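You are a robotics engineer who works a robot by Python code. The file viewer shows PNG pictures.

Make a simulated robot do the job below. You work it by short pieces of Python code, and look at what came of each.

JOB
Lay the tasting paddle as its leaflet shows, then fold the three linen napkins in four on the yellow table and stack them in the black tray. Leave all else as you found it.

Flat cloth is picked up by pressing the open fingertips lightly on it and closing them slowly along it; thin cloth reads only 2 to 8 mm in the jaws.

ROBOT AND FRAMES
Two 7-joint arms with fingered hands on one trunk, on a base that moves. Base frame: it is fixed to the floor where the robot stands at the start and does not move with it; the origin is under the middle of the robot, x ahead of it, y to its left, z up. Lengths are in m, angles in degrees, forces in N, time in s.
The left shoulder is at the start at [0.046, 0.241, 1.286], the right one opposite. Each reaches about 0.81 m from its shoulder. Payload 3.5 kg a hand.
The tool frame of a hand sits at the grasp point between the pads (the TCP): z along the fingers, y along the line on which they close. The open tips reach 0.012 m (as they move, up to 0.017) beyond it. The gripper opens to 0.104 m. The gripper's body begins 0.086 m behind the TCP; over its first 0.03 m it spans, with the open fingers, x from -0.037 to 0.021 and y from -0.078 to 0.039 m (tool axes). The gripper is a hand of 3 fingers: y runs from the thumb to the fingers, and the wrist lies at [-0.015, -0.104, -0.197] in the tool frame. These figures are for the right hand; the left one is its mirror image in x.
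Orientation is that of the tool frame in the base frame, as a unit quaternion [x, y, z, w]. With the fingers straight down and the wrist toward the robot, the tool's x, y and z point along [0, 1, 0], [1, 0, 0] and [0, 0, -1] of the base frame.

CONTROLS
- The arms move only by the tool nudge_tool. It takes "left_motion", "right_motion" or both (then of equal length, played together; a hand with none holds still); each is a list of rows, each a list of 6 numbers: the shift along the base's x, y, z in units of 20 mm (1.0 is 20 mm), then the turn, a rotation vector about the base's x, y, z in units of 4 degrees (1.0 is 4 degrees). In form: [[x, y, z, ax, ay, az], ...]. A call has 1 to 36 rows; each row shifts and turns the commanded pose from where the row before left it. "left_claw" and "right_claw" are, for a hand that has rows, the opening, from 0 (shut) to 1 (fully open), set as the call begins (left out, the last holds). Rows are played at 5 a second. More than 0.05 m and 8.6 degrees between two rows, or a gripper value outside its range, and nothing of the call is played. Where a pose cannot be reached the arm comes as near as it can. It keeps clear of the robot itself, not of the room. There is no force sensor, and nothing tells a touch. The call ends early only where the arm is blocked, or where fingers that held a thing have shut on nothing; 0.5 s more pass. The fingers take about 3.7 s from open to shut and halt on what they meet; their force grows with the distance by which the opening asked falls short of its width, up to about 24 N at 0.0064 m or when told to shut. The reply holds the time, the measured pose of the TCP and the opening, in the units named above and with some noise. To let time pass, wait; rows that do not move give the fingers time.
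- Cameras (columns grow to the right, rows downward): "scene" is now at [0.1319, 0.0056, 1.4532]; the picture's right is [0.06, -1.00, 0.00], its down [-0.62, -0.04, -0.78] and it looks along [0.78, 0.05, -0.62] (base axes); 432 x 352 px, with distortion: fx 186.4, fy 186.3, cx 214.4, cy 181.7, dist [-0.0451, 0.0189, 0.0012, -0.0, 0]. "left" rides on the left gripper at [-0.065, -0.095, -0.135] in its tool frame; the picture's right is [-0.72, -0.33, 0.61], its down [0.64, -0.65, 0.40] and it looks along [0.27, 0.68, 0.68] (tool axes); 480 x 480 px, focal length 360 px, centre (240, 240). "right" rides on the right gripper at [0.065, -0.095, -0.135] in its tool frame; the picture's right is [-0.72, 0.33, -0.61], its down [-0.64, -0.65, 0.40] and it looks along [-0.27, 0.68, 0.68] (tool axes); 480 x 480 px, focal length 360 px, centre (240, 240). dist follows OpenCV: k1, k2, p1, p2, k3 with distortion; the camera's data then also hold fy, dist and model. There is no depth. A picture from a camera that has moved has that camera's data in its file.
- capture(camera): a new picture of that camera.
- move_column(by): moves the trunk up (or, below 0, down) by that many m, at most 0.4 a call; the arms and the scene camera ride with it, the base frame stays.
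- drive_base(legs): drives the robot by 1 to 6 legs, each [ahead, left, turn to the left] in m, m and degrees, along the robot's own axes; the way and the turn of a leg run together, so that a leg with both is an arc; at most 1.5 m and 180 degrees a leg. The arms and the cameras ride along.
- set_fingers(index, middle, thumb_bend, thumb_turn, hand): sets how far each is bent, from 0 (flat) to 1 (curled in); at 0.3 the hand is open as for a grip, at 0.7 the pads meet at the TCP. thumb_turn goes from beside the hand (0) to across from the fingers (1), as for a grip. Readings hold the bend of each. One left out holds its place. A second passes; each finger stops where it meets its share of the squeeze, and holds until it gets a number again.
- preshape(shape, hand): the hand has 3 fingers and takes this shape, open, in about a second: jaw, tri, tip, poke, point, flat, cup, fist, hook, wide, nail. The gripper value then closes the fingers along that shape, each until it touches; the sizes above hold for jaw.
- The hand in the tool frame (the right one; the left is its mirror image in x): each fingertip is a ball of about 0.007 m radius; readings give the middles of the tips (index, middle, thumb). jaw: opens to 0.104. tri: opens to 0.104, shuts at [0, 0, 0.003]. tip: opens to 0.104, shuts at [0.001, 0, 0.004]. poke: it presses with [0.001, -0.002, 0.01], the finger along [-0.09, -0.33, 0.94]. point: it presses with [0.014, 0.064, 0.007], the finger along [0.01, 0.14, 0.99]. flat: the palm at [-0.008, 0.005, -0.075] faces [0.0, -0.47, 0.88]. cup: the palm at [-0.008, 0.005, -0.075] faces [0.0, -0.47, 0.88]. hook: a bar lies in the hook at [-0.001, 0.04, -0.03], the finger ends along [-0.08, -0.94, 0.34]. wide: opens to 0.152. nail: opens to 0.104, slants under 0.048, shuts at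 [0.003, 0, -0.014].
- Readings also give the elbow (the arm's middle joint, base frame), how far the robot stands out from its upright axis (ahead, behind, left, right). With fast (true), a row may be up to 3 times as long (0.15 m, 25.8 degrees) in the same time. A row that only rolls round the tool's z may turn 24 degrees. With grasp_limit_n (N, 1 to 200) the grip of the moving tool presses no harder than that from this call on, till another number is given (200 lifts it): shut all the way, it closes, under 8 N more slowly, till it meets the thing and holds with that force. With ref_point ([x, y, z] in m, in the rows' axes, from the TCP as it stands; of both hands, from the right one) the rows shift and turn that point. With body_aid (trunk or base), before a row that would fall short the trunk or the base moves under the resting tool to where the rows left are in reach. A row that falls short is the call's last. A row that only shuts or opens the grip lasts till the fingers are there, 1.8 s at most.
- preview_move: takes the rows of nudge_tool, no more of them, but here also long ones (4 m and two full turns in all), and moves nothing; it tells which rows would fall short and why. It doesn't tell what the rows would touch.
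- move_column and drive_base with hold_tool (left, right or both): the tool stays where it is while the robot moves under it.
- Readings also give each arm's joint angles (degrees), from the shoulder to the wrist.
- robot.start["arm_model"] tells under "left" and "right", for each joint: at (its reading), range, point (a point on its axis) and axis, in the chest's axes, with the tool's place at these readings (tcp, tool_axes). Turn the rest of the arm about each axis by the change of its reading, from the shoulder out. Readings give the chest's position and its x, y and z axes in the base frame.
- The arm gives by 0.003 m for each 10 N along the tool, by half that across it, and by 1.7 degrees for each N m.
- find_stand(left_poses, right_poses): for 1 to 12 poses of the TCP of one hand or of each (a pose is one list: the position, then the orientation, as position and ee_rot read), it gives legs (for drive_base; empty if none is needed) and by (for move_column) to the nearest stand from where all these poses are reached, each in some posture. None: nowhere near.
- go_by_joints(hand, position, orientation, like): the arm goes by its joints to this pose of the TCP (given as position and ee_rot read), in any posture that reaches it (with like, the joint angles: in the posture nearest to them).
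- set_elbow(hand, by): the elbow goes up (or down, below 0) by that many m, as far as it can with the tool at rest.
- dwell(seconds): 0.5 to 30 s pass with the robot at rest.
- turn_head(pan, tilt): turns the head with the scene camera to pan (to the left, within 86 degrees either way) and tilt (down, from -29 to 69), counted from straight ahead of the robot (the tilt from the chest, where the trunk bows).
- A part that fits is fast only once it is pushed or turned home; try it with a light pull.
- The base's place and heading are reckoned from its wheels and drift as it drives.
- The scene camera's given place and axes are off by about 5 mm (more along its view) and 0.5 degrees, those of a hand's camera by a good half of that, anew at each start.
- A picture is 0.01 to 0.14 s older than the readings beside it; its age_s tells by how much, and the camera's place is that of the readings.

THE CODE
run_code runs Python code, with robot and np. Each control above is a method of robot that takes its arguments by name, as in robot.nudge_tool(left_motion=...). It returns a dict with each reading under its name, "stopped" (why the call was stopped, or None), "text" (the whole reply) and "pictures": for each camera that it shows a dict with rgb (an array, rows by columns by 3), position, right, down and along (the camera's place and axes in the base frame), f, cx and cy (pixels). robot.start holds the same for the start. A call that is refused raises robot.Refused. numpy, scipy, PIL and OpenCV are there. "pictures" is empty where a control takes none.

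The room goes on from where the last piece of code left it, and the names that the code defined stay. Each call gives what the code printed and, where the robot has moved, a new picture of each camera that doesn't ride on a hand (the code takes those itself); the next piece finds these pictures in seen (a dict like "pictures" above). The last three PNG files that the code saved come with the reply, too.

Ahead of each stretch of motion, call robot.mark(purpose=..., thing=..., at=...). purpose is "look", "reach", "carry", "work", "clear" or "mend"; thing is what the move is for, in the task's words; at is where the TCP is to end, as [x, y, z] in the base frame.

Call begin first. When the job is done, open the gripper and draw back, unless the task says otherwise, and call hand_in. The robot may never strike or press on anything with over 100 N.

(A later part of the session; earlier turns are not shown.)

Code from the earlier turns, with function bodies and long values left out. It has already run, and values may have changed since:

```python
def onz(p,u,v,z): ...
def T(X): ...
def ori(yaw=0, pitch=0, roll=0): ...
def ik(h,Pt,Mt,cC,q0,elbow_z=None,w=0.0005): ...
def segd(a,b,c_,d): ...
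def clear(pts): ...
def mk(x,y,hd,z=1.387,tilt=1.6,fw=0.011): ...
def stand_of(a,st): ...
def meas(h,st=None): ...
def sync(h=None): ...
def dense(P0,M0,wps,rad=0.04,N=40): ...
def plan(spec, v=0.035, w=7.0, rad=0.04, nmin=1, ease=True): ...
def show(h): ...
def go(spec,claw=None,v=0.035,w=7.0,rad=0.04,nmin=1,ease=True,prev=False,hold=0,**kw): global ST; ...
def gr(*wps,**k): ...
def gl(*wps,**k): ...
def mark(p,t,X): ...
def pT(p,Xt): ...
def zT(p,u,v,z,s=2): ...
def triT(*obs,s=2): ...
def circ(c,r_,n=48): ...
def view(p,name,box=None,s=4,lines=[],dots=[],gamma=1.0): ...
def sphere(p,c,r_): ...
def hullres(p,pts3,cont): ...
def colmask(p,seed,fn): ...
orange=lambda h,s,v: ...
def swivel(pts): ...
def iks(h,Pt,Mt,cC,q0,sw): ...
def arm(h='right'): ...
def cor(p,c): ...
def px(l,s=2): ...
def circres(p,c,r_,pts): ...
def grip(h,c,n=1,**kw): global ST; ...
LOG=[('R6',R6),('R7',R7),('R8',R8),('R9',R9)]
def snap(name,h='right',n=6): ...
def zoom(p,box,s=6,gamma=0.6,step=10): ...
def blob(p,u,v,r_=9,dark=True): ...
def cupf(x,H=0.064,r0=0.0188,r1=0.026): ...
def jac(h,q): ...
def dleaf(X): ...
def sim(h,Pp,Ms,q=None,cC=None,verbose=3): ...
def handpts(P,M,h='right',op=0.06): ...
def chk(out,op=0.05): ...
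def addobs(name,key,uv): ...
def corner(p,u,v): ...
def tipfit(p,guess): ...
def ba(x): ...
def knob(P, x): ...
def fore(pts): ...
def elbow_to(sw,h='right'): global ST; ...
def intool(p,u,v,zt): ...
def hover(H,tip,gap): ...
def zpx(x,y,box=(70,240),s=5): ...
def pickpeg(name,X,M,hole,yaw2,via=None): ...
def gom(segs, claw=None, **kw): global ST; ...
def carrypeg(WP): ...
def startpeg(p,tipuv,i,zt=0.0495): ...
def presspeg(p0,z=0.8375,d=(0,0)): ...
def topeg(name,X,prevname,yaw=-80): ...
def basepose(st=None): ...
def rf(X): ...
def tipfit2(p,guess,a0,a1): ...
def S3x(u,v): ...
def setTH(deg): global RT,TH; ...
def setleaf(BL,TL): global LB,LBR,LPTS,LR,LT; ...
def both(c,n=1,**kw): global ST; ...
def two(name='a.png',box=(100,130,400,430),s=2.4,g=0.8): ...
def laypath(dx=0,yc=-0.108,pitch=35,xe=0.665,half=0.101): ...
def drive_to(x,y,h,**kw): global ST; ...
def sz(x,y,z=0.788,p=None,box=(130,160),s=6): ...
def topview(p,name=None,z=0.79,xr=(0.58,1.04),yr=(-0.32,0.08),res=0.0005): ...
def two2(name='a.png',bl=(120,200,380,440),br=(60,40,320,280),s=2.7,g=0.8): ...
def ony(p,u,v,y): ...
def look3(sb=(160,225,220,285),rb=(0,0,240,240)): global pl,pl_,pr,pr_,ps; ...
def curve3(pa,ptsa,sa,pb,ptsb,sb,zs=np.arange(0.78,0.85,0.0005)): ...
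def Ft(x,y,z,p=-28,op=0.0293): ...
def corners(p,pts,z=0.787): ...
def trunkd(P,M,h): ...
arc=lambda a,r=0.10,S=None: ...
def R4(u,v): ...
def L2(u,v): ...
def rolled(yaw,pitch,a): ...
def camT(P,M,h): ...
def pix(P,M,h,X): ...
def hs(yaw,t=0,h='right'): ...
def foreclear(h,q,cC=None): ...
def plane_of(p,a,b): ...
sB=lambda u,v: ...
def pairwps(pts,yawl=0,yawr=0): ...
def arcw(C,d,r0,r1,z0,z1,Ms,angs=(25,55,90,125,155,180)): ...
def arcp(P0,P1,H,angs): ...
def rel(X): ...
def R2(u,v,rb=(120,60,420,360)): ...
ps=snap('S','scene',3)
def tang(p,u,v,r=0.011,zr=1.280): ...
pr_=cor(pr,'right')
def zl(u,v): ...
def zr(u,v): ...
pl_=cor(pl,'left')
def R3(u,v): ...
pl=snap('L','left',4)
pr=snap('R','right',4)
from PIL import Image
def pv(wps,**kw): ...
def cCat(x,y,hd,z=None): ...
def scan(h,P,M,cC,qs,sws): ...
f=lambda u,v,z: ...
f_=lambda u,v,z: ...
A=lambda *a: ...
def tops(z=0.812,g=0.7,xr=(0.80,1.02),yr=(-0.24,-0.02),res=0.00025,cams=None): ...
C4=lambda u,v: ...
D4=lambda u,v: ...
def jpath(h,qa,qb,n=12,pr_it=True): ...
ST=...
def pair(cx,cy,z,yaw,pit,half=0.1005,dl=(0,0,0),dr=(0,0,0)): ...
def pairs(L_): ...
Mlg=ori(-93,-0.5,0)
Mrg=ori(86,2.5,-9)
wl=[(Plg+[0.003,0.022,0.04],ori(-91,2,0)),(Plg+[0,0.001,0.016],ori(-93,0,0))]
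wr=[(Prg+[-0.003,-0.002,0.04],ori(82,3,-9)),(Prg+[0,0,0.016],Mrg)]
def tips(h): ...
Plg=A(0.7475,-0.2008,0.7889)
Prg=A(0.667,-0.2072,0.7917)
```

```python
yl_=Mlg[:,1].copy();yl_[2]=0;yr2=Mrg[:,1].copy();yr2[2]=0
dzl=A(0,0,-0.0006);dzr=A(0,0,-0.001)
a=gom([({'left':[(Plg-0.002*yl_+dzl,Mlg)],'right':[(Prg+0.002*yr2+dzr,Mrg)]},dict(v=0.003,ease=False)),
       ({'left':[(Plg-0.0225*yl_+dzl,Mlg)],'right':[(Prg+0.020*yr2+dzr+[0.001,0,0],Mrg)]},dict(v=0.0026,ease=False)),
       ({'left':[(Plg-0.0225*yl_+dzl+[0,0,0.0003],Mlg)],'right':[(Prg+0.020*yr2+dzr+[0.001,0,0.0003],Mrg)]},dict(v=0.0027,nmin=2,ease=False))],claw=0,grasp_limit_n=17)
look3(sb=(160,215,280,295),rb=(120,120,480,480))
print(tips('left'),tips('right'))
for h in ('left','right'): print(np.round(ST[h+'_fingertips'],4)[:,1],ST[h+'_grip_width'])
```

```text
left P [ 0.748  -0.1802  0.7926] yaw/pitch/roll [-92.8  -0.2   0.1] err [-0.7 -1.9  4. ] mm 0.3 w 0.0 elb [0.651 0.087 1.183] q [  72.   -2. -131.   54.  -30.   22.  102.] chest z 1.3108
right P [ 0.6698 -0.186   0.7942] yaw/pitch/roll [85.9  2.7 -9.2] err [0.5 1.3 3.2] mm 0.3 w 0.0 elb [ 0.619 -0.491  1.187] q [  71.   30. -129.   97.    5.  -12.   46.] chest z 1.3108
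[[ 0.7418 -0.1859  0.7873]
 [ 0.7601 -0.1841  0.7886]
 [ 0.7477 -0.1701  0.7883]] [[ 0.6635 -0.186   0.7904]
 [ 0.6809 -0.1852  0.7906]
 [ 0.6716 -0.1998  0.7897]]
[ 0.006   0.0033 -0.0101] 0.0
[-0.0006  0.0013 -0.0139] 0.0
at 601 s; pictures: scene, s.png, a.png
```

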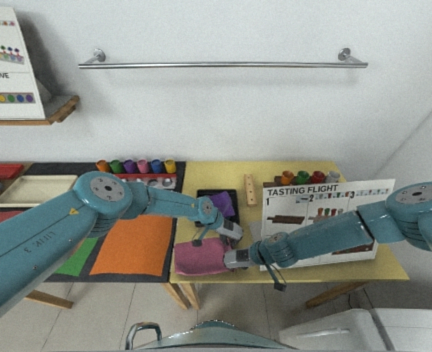

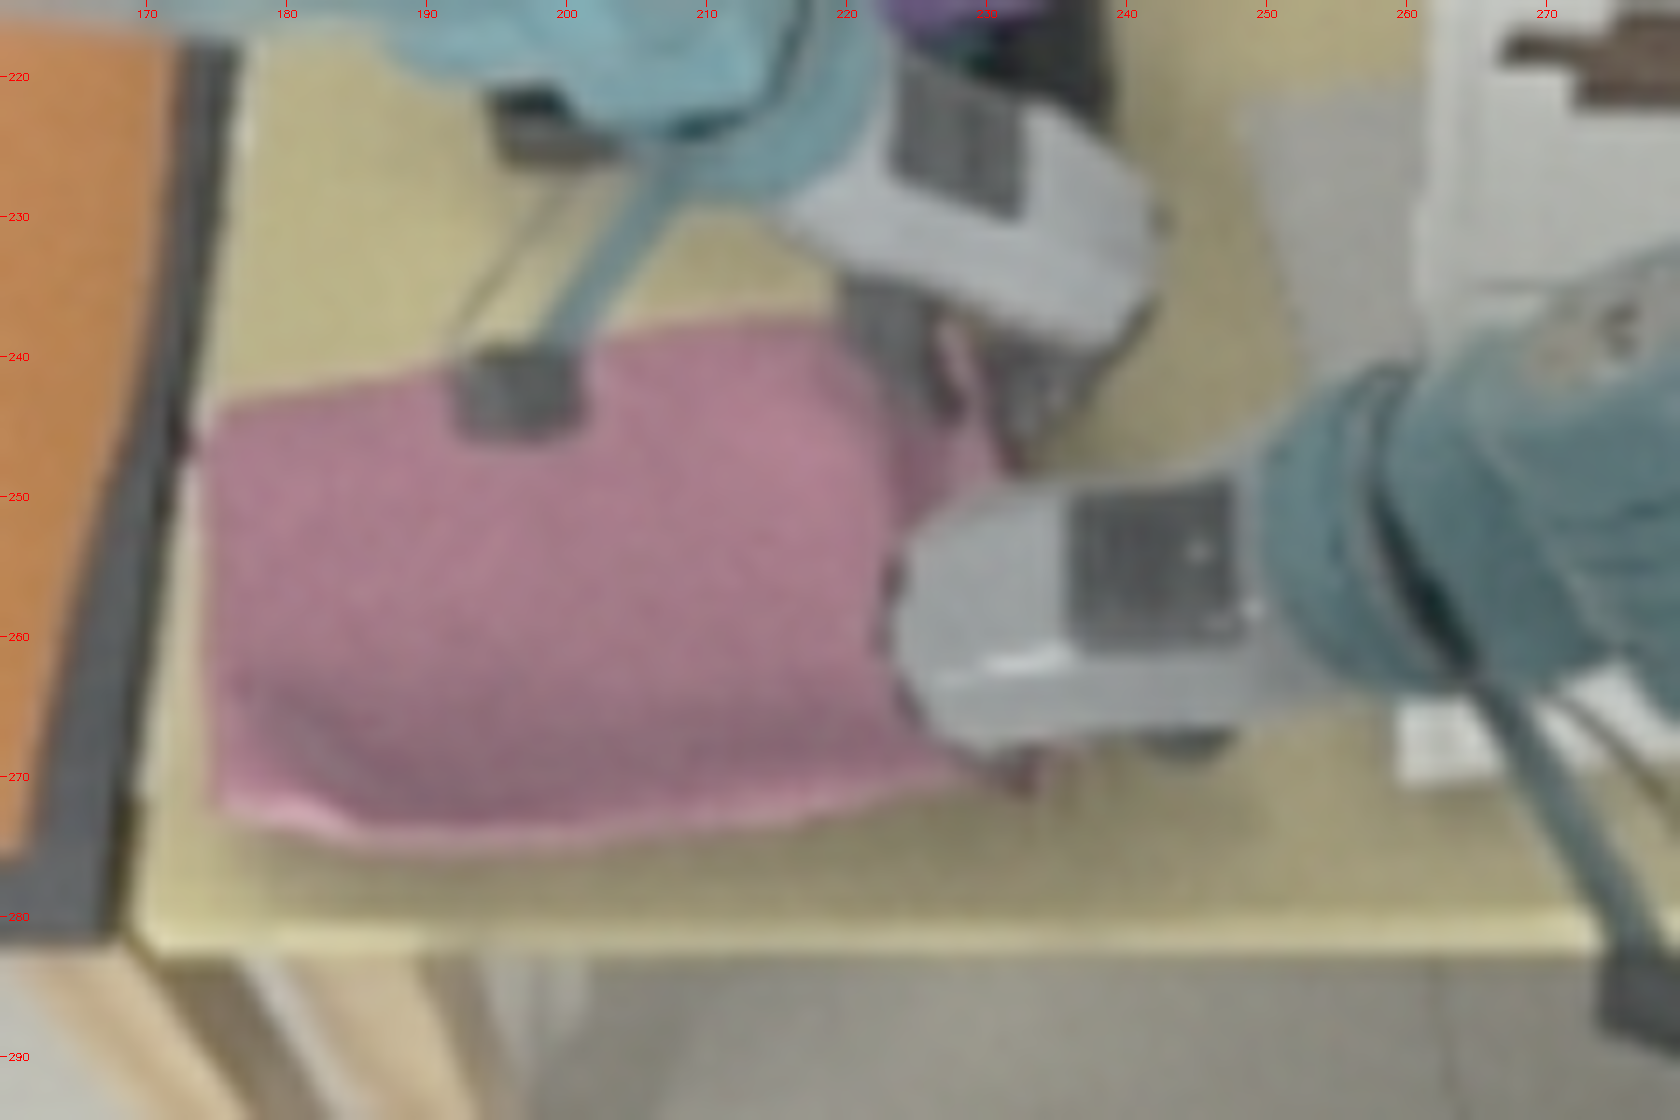

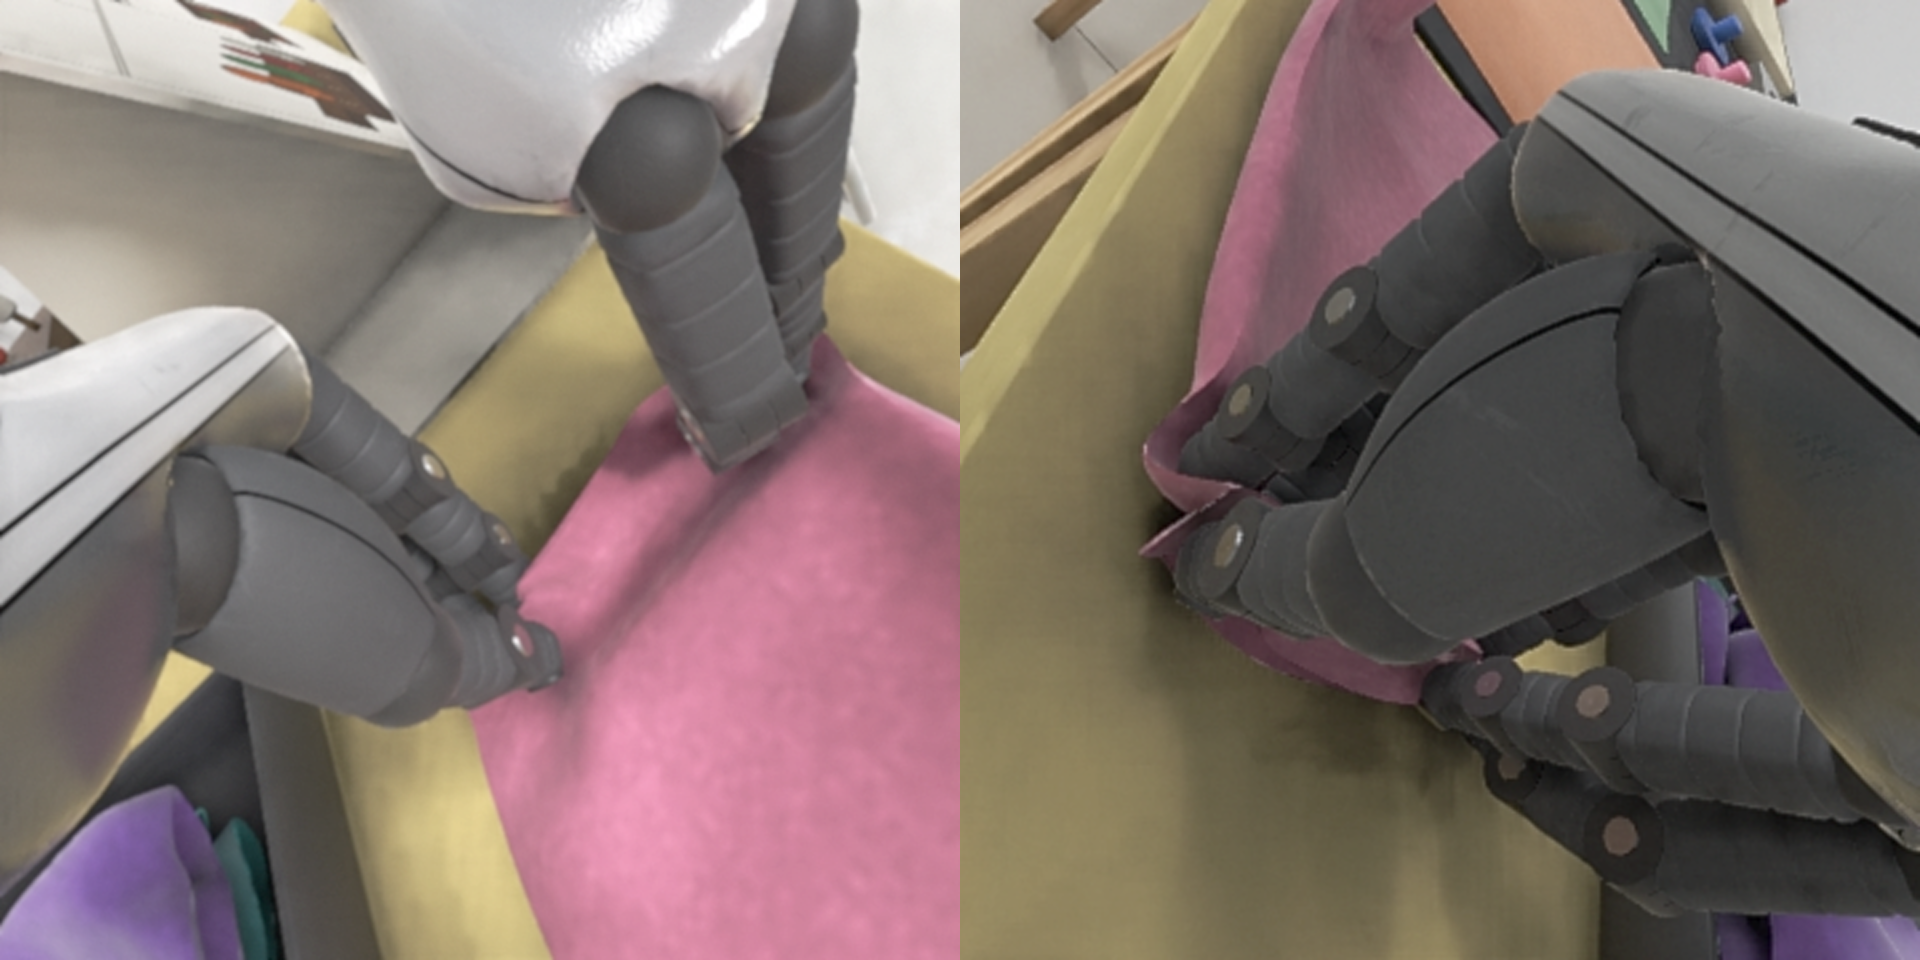

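```python
pp=LOG[319][1];print(LOG[319][0])
for nm,(u,v) in {'FL':(215,812),'BL1':(290,352),'BL2':(253,380),'Fm':(600,825),'Bm':(700,348)}.items():
    print('purple',nm,T(onz(pp,160+u/14-0.5,215+v/14-0.5,0.788)).round(4))
for nm,(u,v) in {'FL':(212,808),'Lm':(203,600),'BL1':(215,405),'BL2':(188,435),'Fm':(600,845),'Bm':(700,322),'B2':(400,378)}.items():
    print('pink',nm,T(onz(ps,160+u/14-0.5,215+v/14-0.5,0.788)).round(4))
Image.fromarray(np.hstack([view(pl,None,(220,150,440,370),4,gamma=0.8),view(pr,None,(160,270,380,480),4*220/210,gamma=0.7)[:880]])).save('b.png')
```

```text
S
purple FL [0.6457 0.0102 0.788 ]
purple BL1 [0.7643 0.0051 0.788 ]
purple BL2 [0.7563 0.0143 0.788 ]
purple Fm [ 0.6425 -0.0836  0.788 ]
purple Bm [ 0.7649 -0.1066  0.788 ]
pink FL [0.6453 0.0141 0.788 ]
pink Lm [0.6958 0.0231 0.788 ]
pink BL1 [0.748  0.0268 0.788 ]
pink BL2 [0.7396 0.033  0.788 ]
pink Fm [ 0.6367 -0.0807  0.788 ]
pink Bm [ 0.7714 -0.1034  0.788 ]
pink B2 [ 0.7556 -0.0224  0.788 ]
at 601 s; pictures: b.png
```

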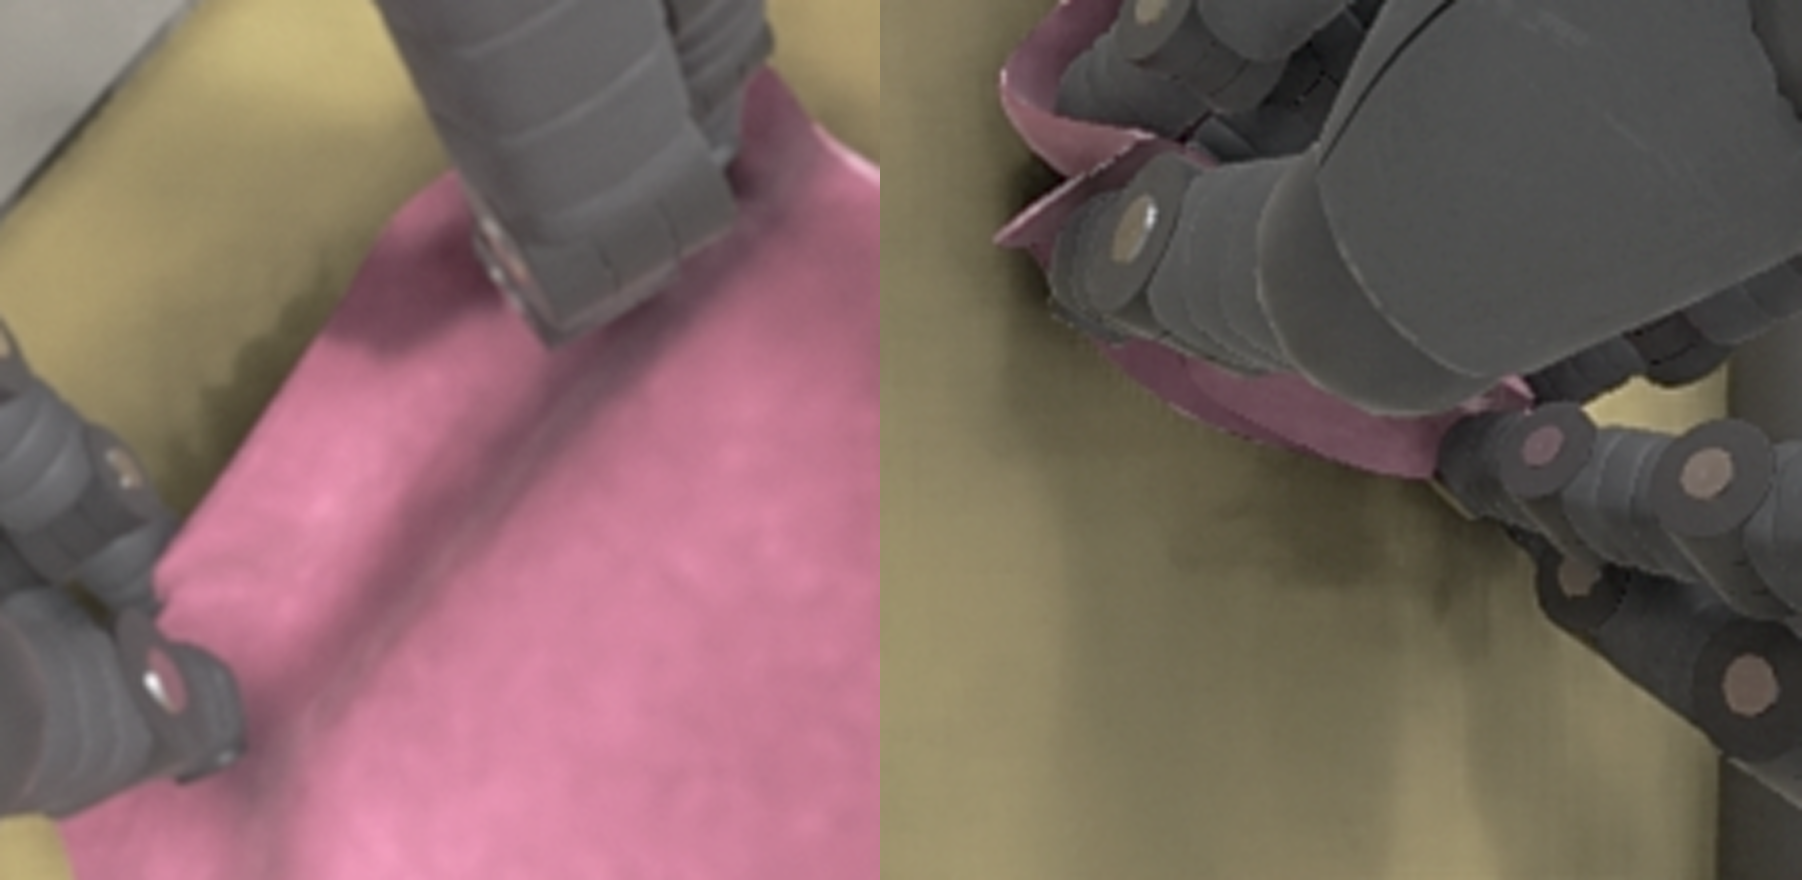

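```python
AL=arcp((0.748,-0.178,0.793),(0.735,-0.013,0.806),0.073,(20,45,70,90,115,140,160,180))
AR=arcp((0.6695,-0.186,0.796),(0.658,-0.024,0.807),0.070,(20,45,70,90,115,140,160,180))
ML=[ori(y,p,0) for y,p in ((-93,0),(-92,1),(-91,2),(-90,3),(-88,6),(-86,9),(-85,12),(-84,14))]
MR=[ori(y,p,-9) for y,p in ((86,2),(87,2),(88,1),(89,0),(90,-1),(91,-2),(92,-3),(92,-4))]
spec={'left':list(zip(AL,ML)),'right':list(zip(AR,MR))}
out=go(spec,v=0.013,rad=0.015,prev=True)
print('hh',np.round([np.linalg.norm(handpts(a,b,'left',0.012)[:,None]-handpts(c,d_,'right',0.012)[None],axis=2).min() for a,b,c,d_ in zip(out['left'][1],out['left'][2],out['right'][1],out['right'][2])],3))
print('cam-hand',np.round([np.linalg.norm(camT(a,b,'left')[0]-handpts(c,d_,'right',0.012),axis=1).min() for a,b,c,d_ in zip(out['left'][1],out['left'][2],out['right'][1],out['right'][2])],3))
mark('work','pink napkin: second fold',AL[-1])
a=go({'left':list(zip(AL[:3],ML[:3])),'right':list(zip(AR[:3],MR[:3]))},v=0.011,rad=0.015)
look3(sb=(160,215,280,295),rb=(0,0,480,480))
for h in ('left','right'): print(np.round(ST[h+'_fingertips'],4)[:,1],ST[h+'_grip_width'])
```

```text
21 every row is in reach
left fingertips at the last pose, as now bent (base frame): [[0.613, 0.397, 0.803], [0.625, 0.411, 0.803], [0.606, 0.413, 0.8]]
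right fingertips at the last pose, as now bent (base frame): [[0.55, 0.349, 0.804], [0.563, 0.36, 0.804], [0.565, 0.343, 0.805]]
hh [0.04  0.04  0.039 0.039 0.039 0.04  0.04  0.04  0.039 0.039 0.039 0.039 0.039 0.039 0.04  0.04  0.04  0.041 0.041 0.041 0.04  0.04 ]
cam-hand [0.074 0.074 0.074 0.074 0.074 0.075 0.075 0.075 0.075 0.074 0.074 0.074 0.075 0.076 0.077 0.077 0.078 0.08  0.081 0.082 0.083 0.083]
left P [ 0.7441 -0.1231  0.8669] yaw/pitch/roll [-91.1   2.2   0.3] err [0.4 0.6 1. ] mm 0.4 w 0.0 elb [0.671 0.168 1.255] q [  86.   13. -132.   82.  -36.   14.  110.] chest z 1.3109
right P [ 0.6644 -0.1314  0.8661] yaw/pitch/roll [87.9  1.1 -8.8] err [-1.3  1.3  0.7] mm 0.2 w 0.0 elb [ 0.659 -0.447  1.249] q [  85.   20. -133.  108.   15.  -20.   51.] chest z 1.3109
[ 0.006   0.     -0.0103] 0.0
[ 0.0007  0.0008 -0.0139] 0.0
at 603 s; pictures: scene, s.png, a.png
```

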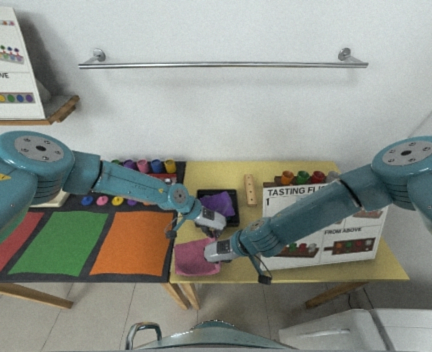

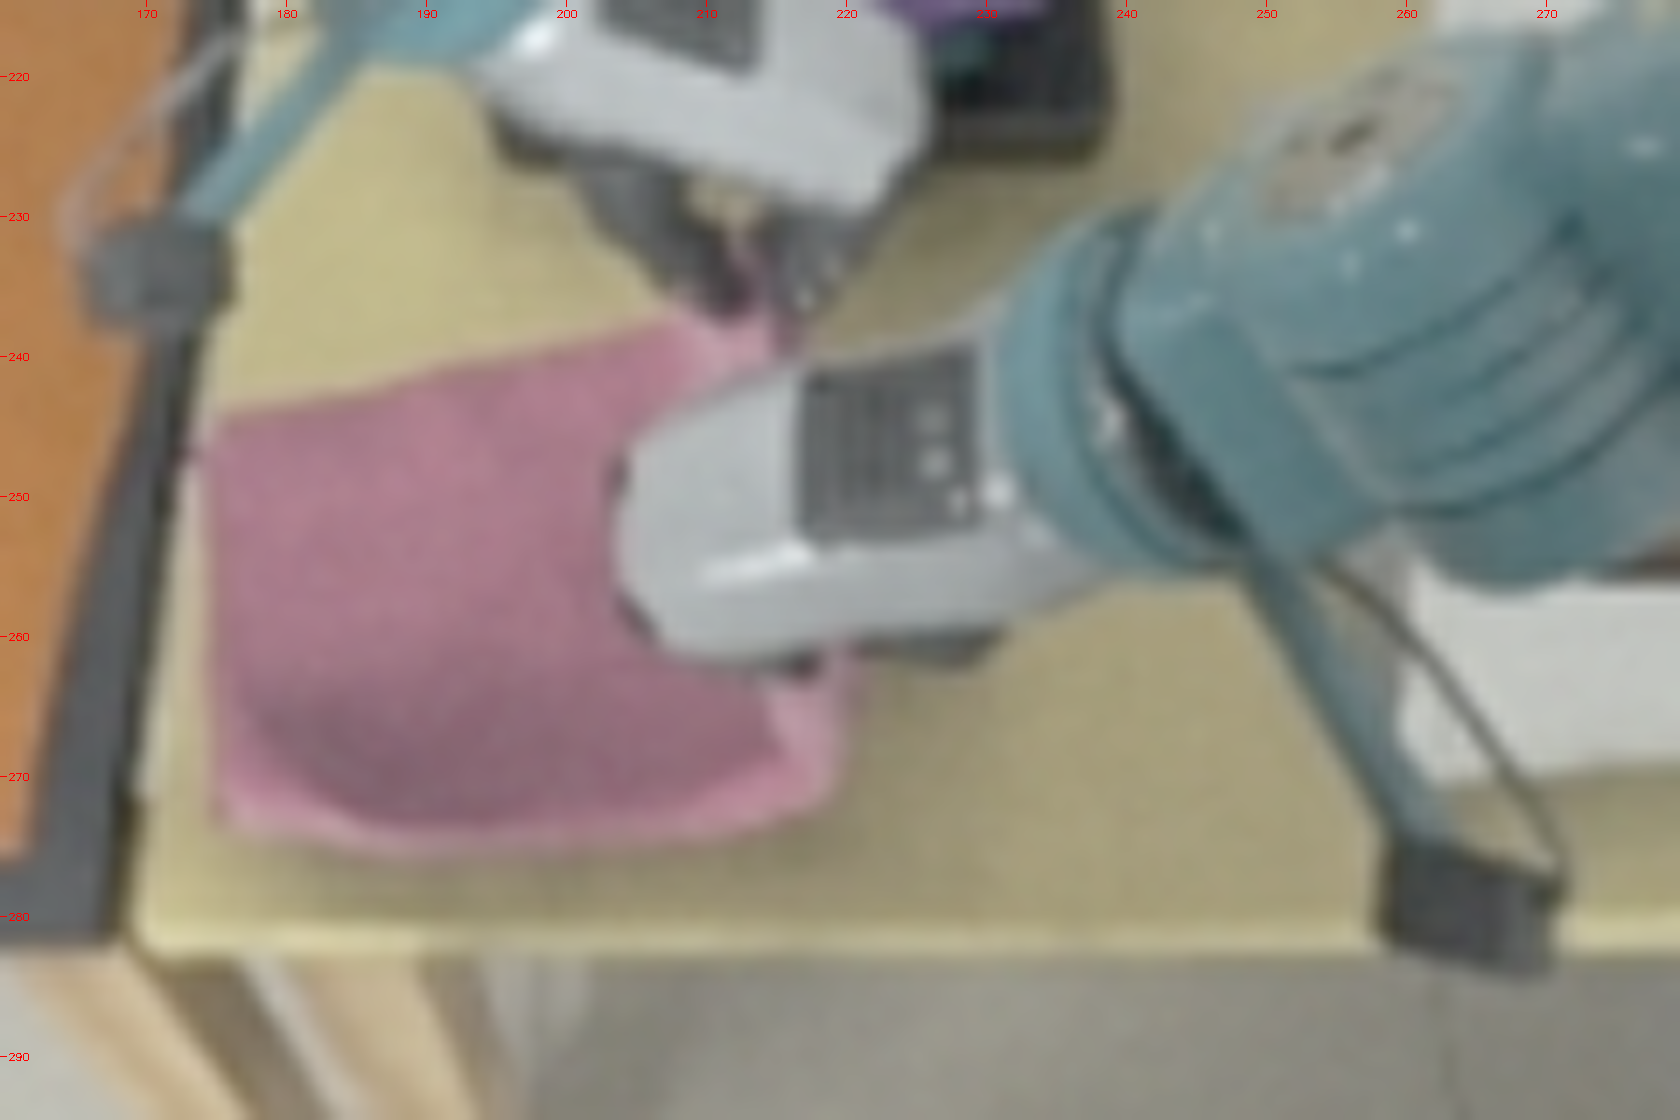

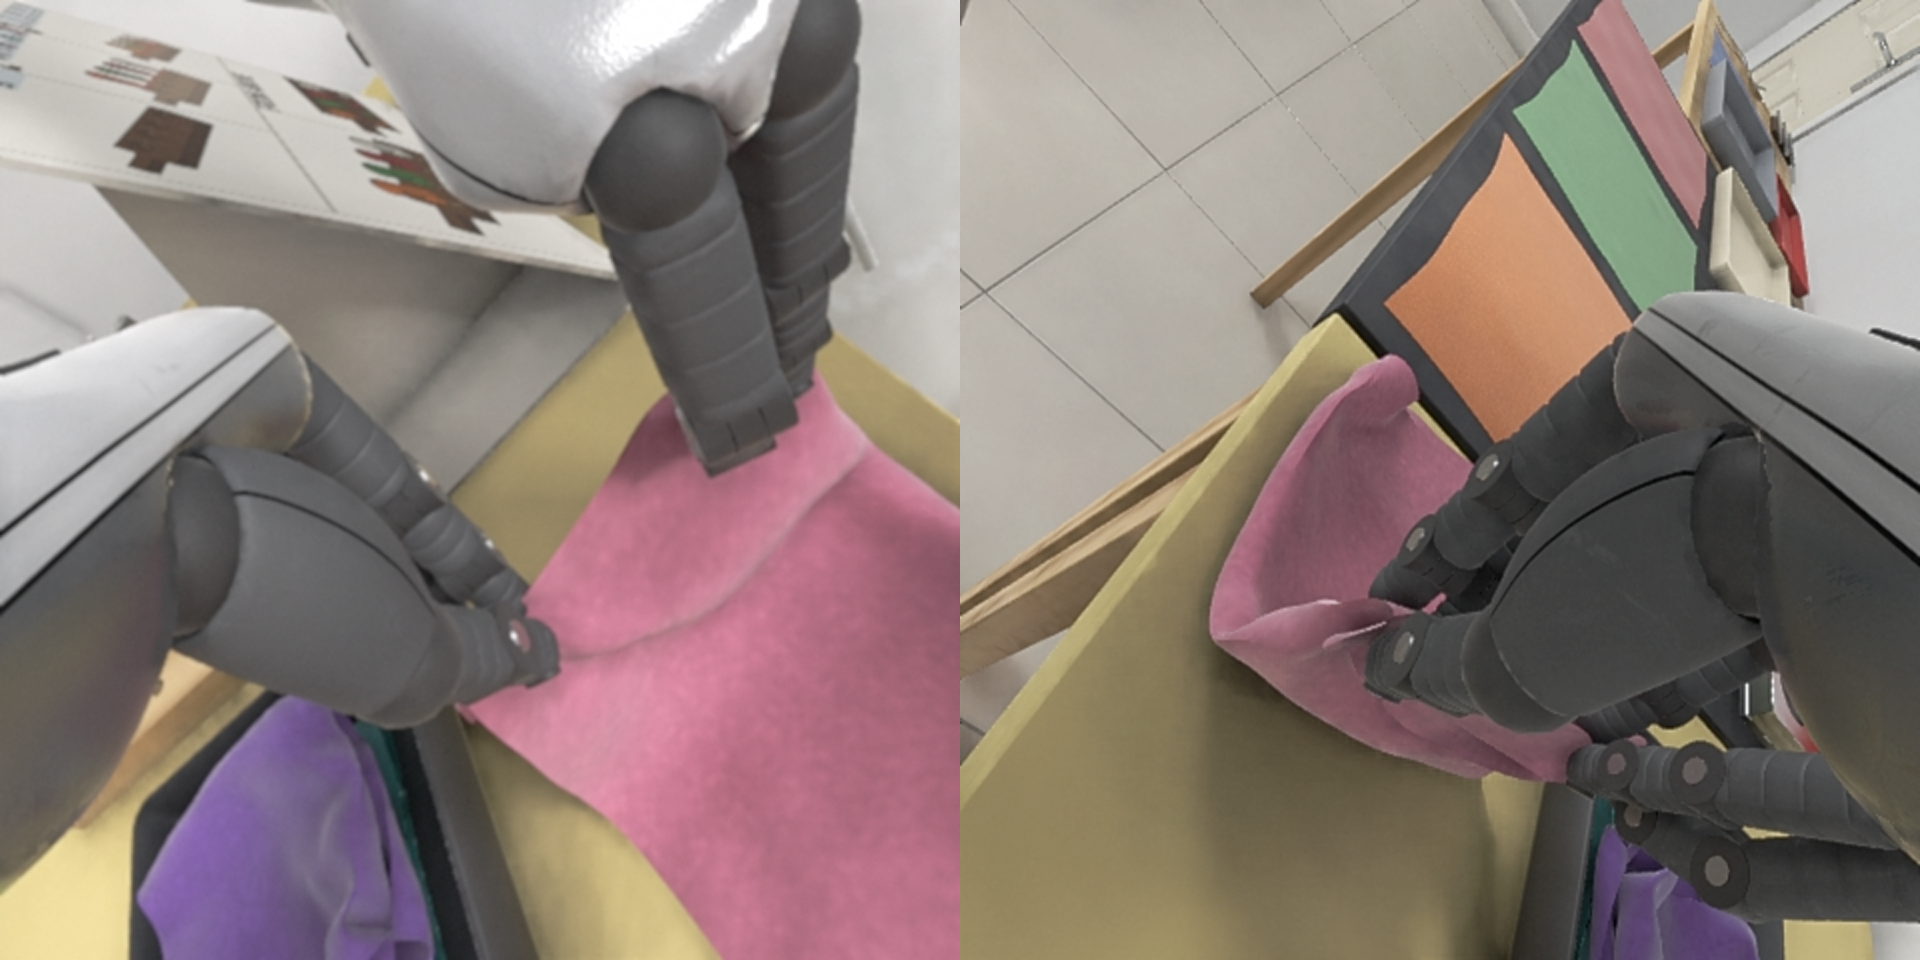

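```python
Image.fromarray(view(pr,None,(120,280,360,440),7,gamma=0.7)).save('a.png')
Image.fromarray(view(pl,None,(200,270,340,410),7,gamma=0.8)).save('b.png')
corners(pr_,{'spine back':(1482-960,778),'spine front':(1222-960,645)},0.79)
```

```text
spine back [ 0.7757 -0.1098  0.79  ]
spine front [ 0.6543 -0.132   0.79  ]
at 603 s; pictures: a.png, b.png
```

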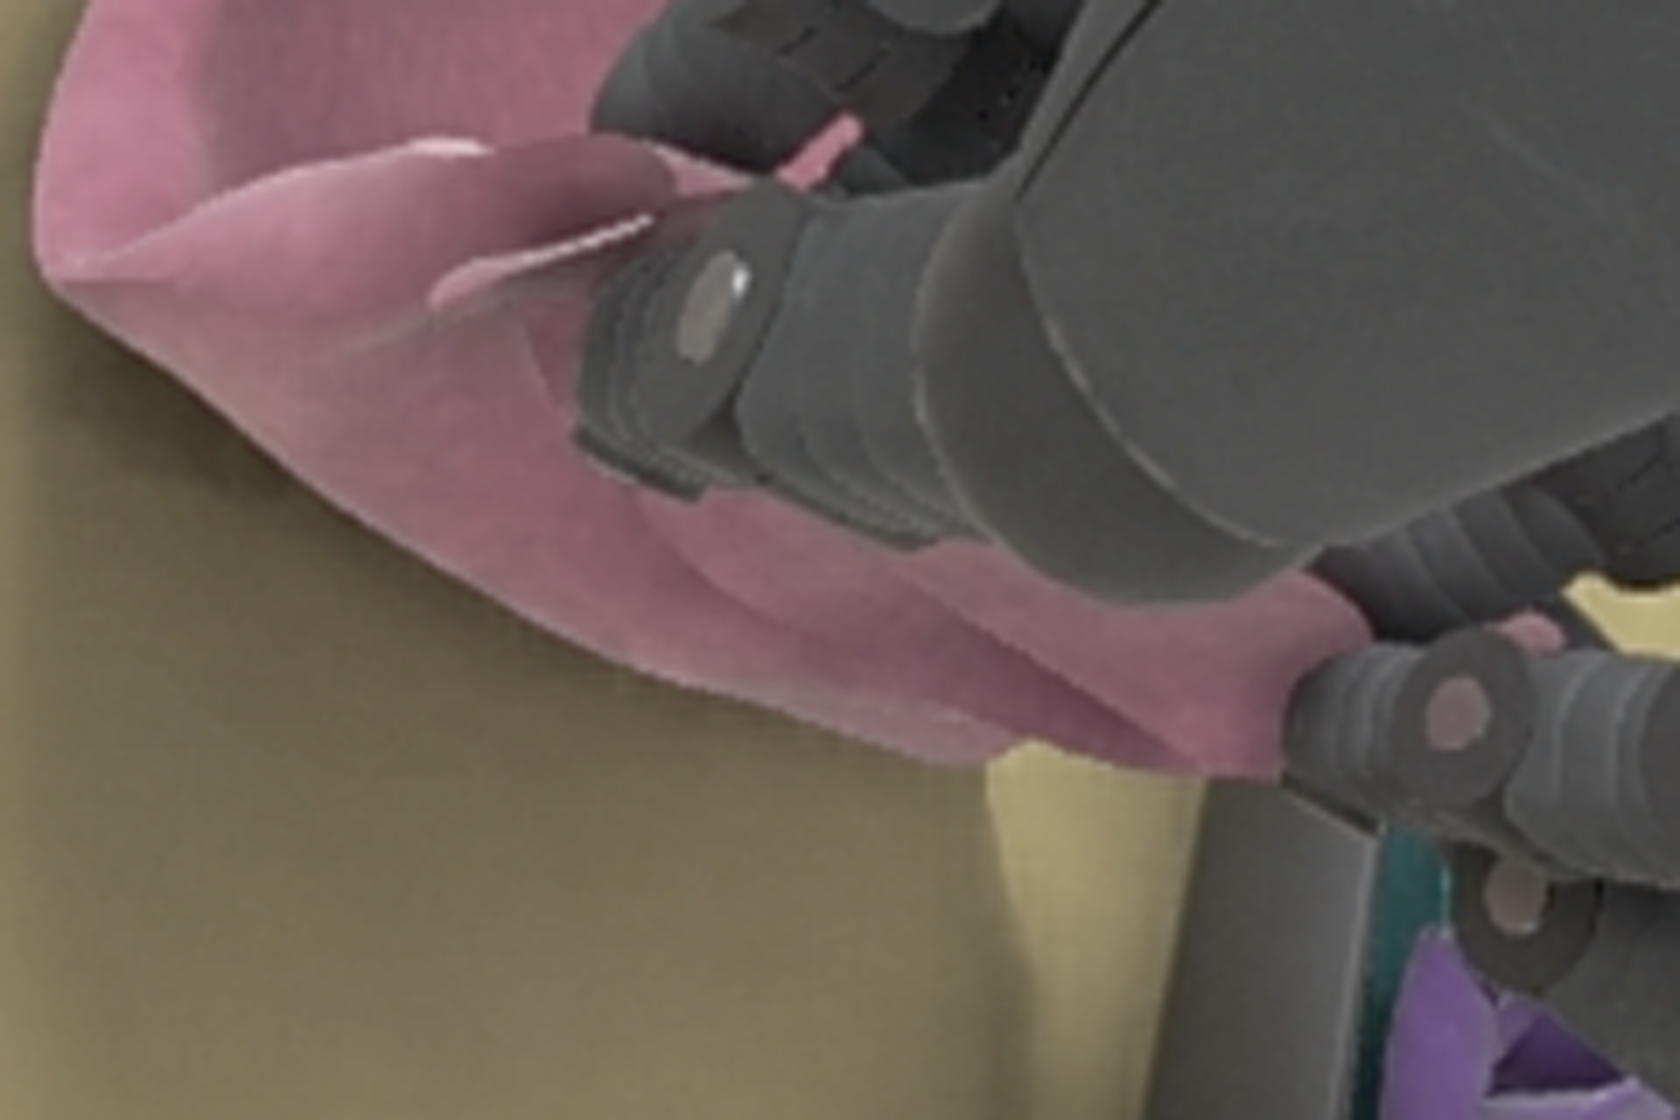

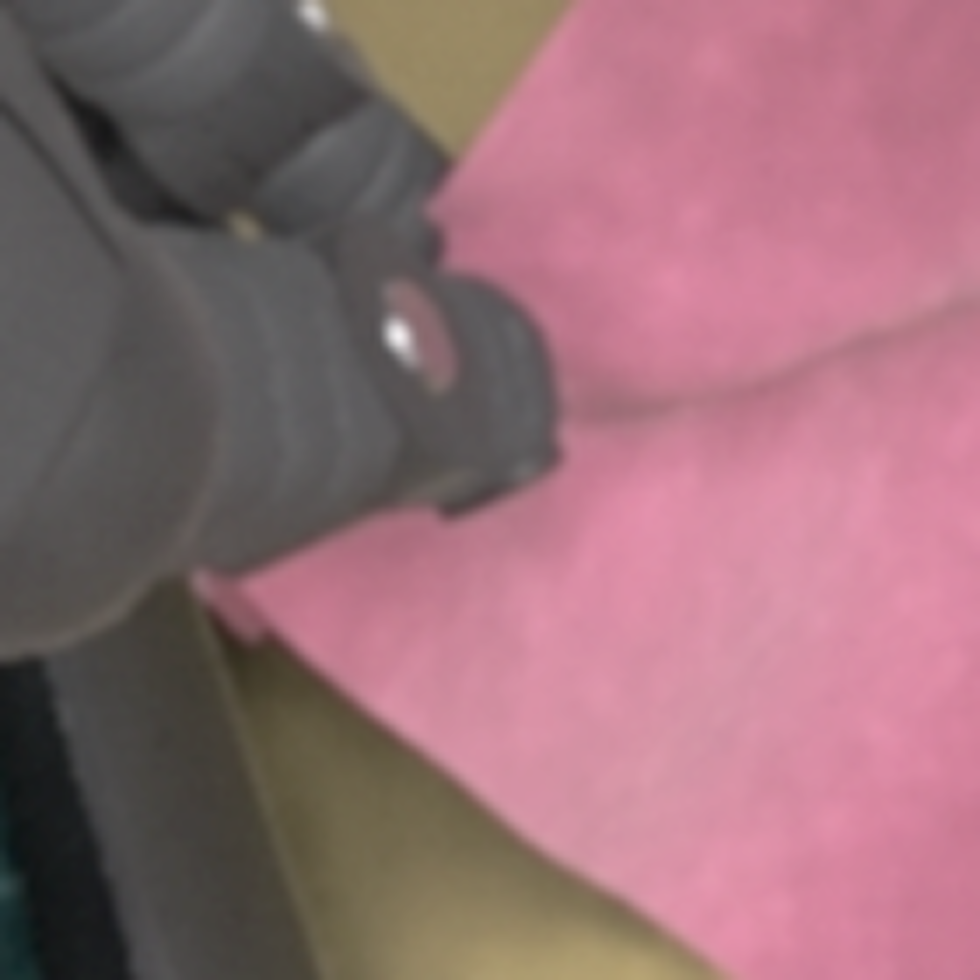

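```python
a=go({'left':list(zip(AL[3:],ML[3:])),'right':list(zip(AR[3:],MR[3:]))},v=0.012,rad=0.015)
look3(sb=(150,205,250,295),rb=(0,0,480,480))
print(tips('left'),tips('right'))
```

```text
left P [ 0.7353 -0.0126  0.8066] yaw/pitch/roll [-83.9  14.   -0. ] err [0.3 0.4 0.6] mm 0.1 w 0.0 elb [0.582 0.283 1.156] q [  58.   38. -103.   76.  -35.   26.   80.] chest z 1.3112
right P [ 0.6568 -0.023   0.808 ] yaw/pitch/roll [92.  -3.8 -8.9] err [-1.2  1.   1. ] mm 0.2 w 0.0 elb [ 0.65  -0.335  1.185] q [  72.   -1. -127.   84.   40.  -24.   27.] chest z 1.3112
[[ 0.7351 -0.0196  0.8034]
 [ 0.7477 -0.0119  0.804 ]
 [ 0.7329 -0.0036  0.801 ]] [[ 0.6521 -0.0242  0.8044]
 [ 0.6693 -0.022   0.8051]
 [ 0.6599 -0.037   0.8051]]
at 607 s; pictures: scene, s.png, a.png
```

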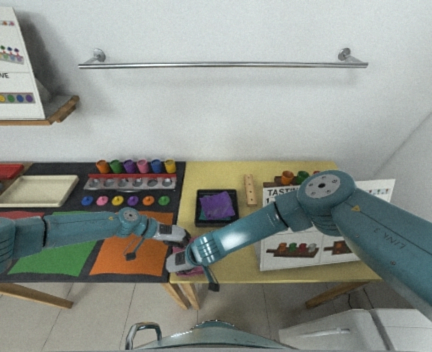

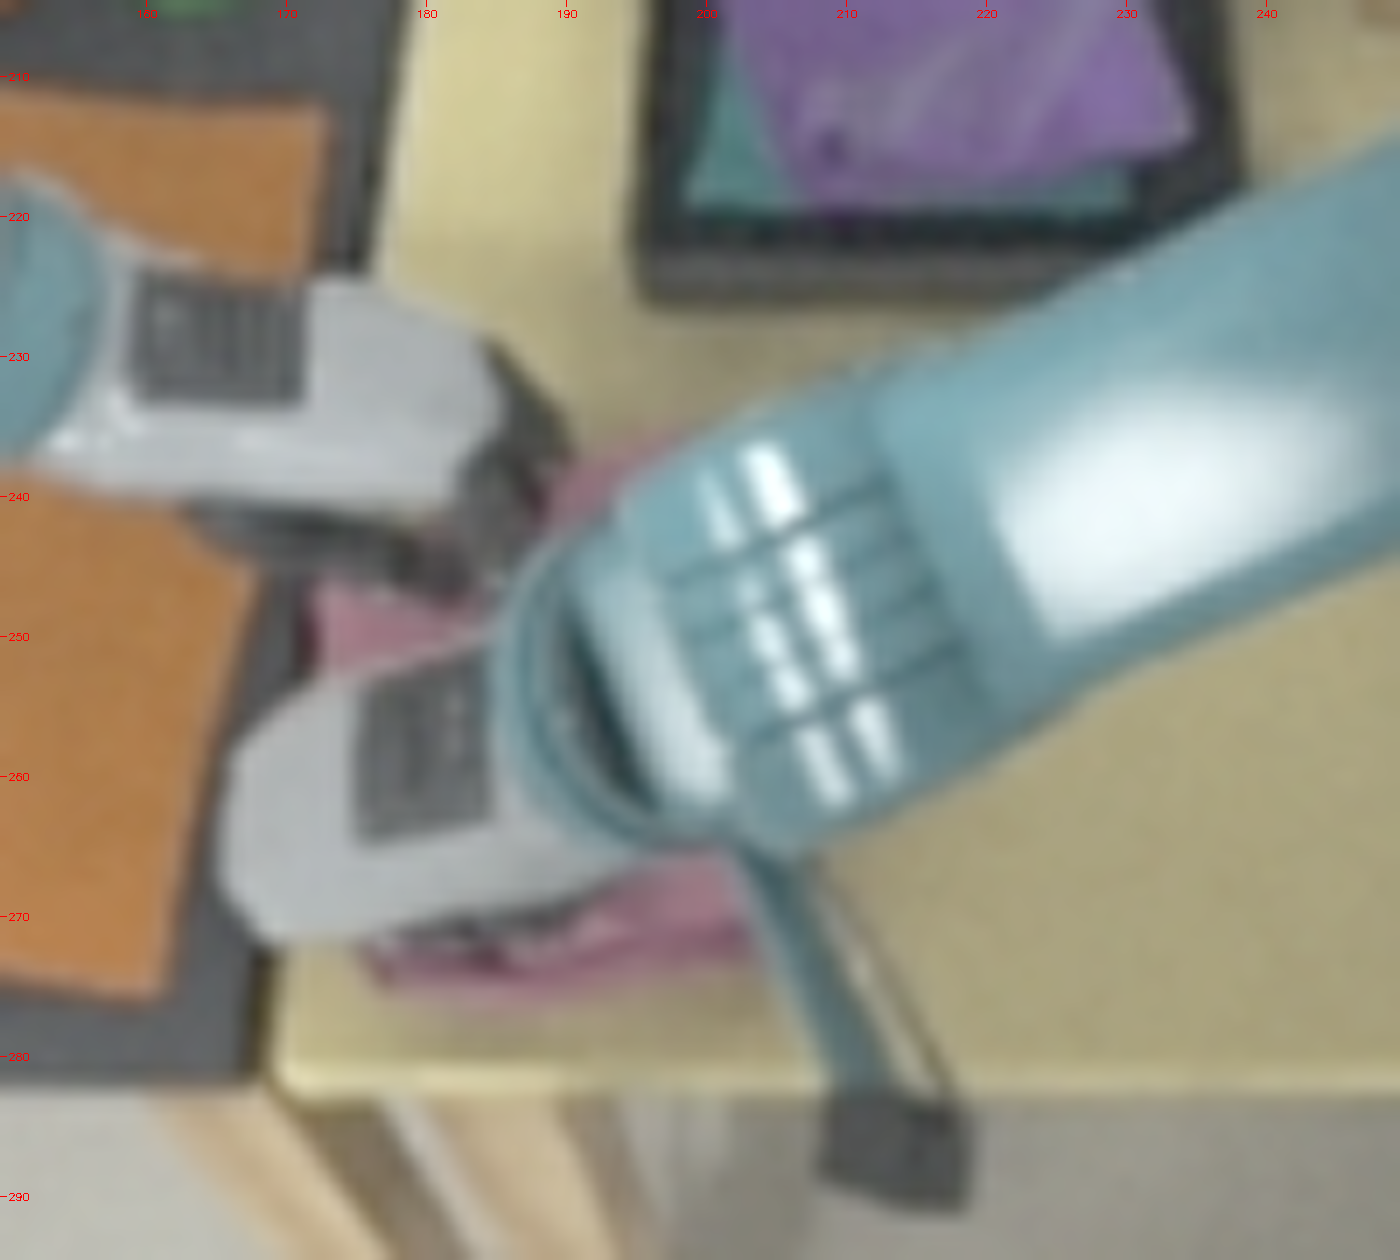

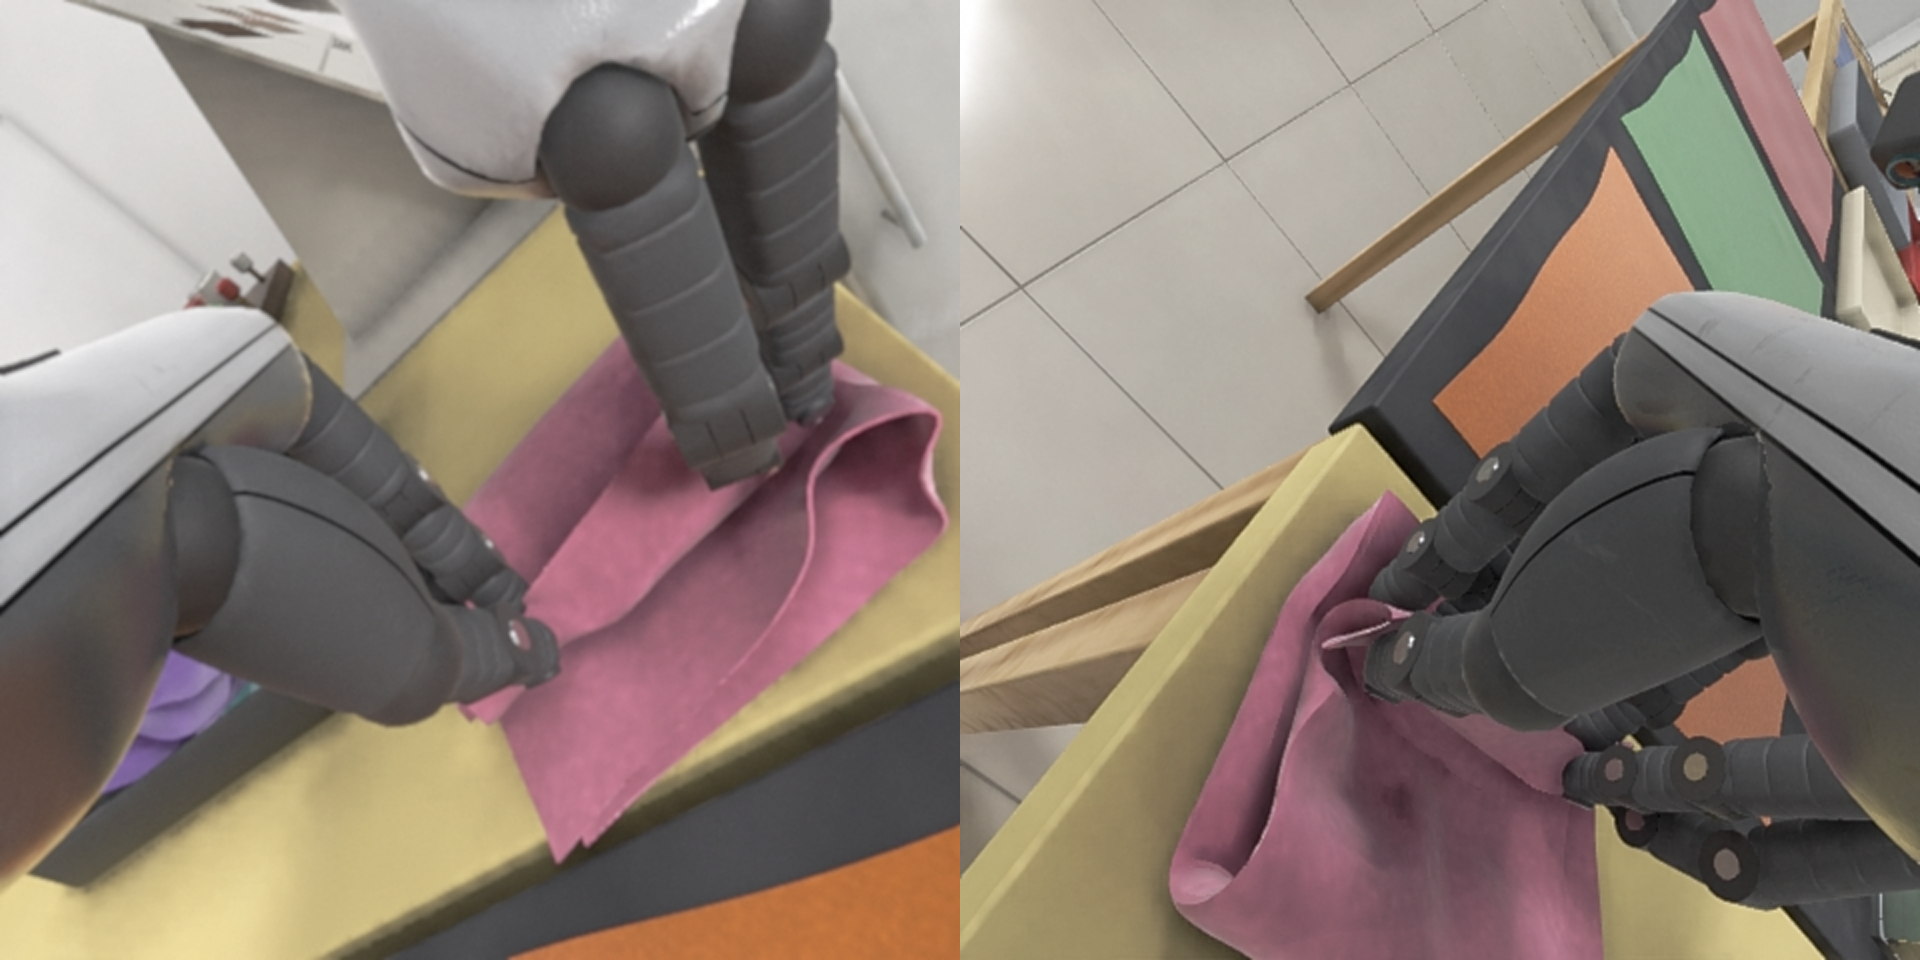

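```python
corners(pl_,{'BL top':(560,863),'BL low':(588,843),'e':(720,735),'tube bottom':(940,540),'back':(503,725)},0.786)
corners(pr_,{'FL':(1388-960,490),'spine front':(1178-960,905),'back':(1600-960,900)},0.79)
Image.fromarray(view(pl,None,(200,170,480,450),5,gamma=0.8)).save('b.png')
```

```text
BL top [0.7448 0.0361 0.786 ]
BL low [0.7372 0.0351 0.786 ]
e [0.7028 0.0281 0.786 ]
tube bottom [0.6502 0.015  0.786 ]
back [ 0.7546 -0.0016  0.786 ]
FL [0.6394 0.0104 0.79  ]
spine front [ 0.6499 -0.0978  0.79  ]
back [ 0.7743 -0.0363  0.79  ]
at 607 s; pictures: b.png
```

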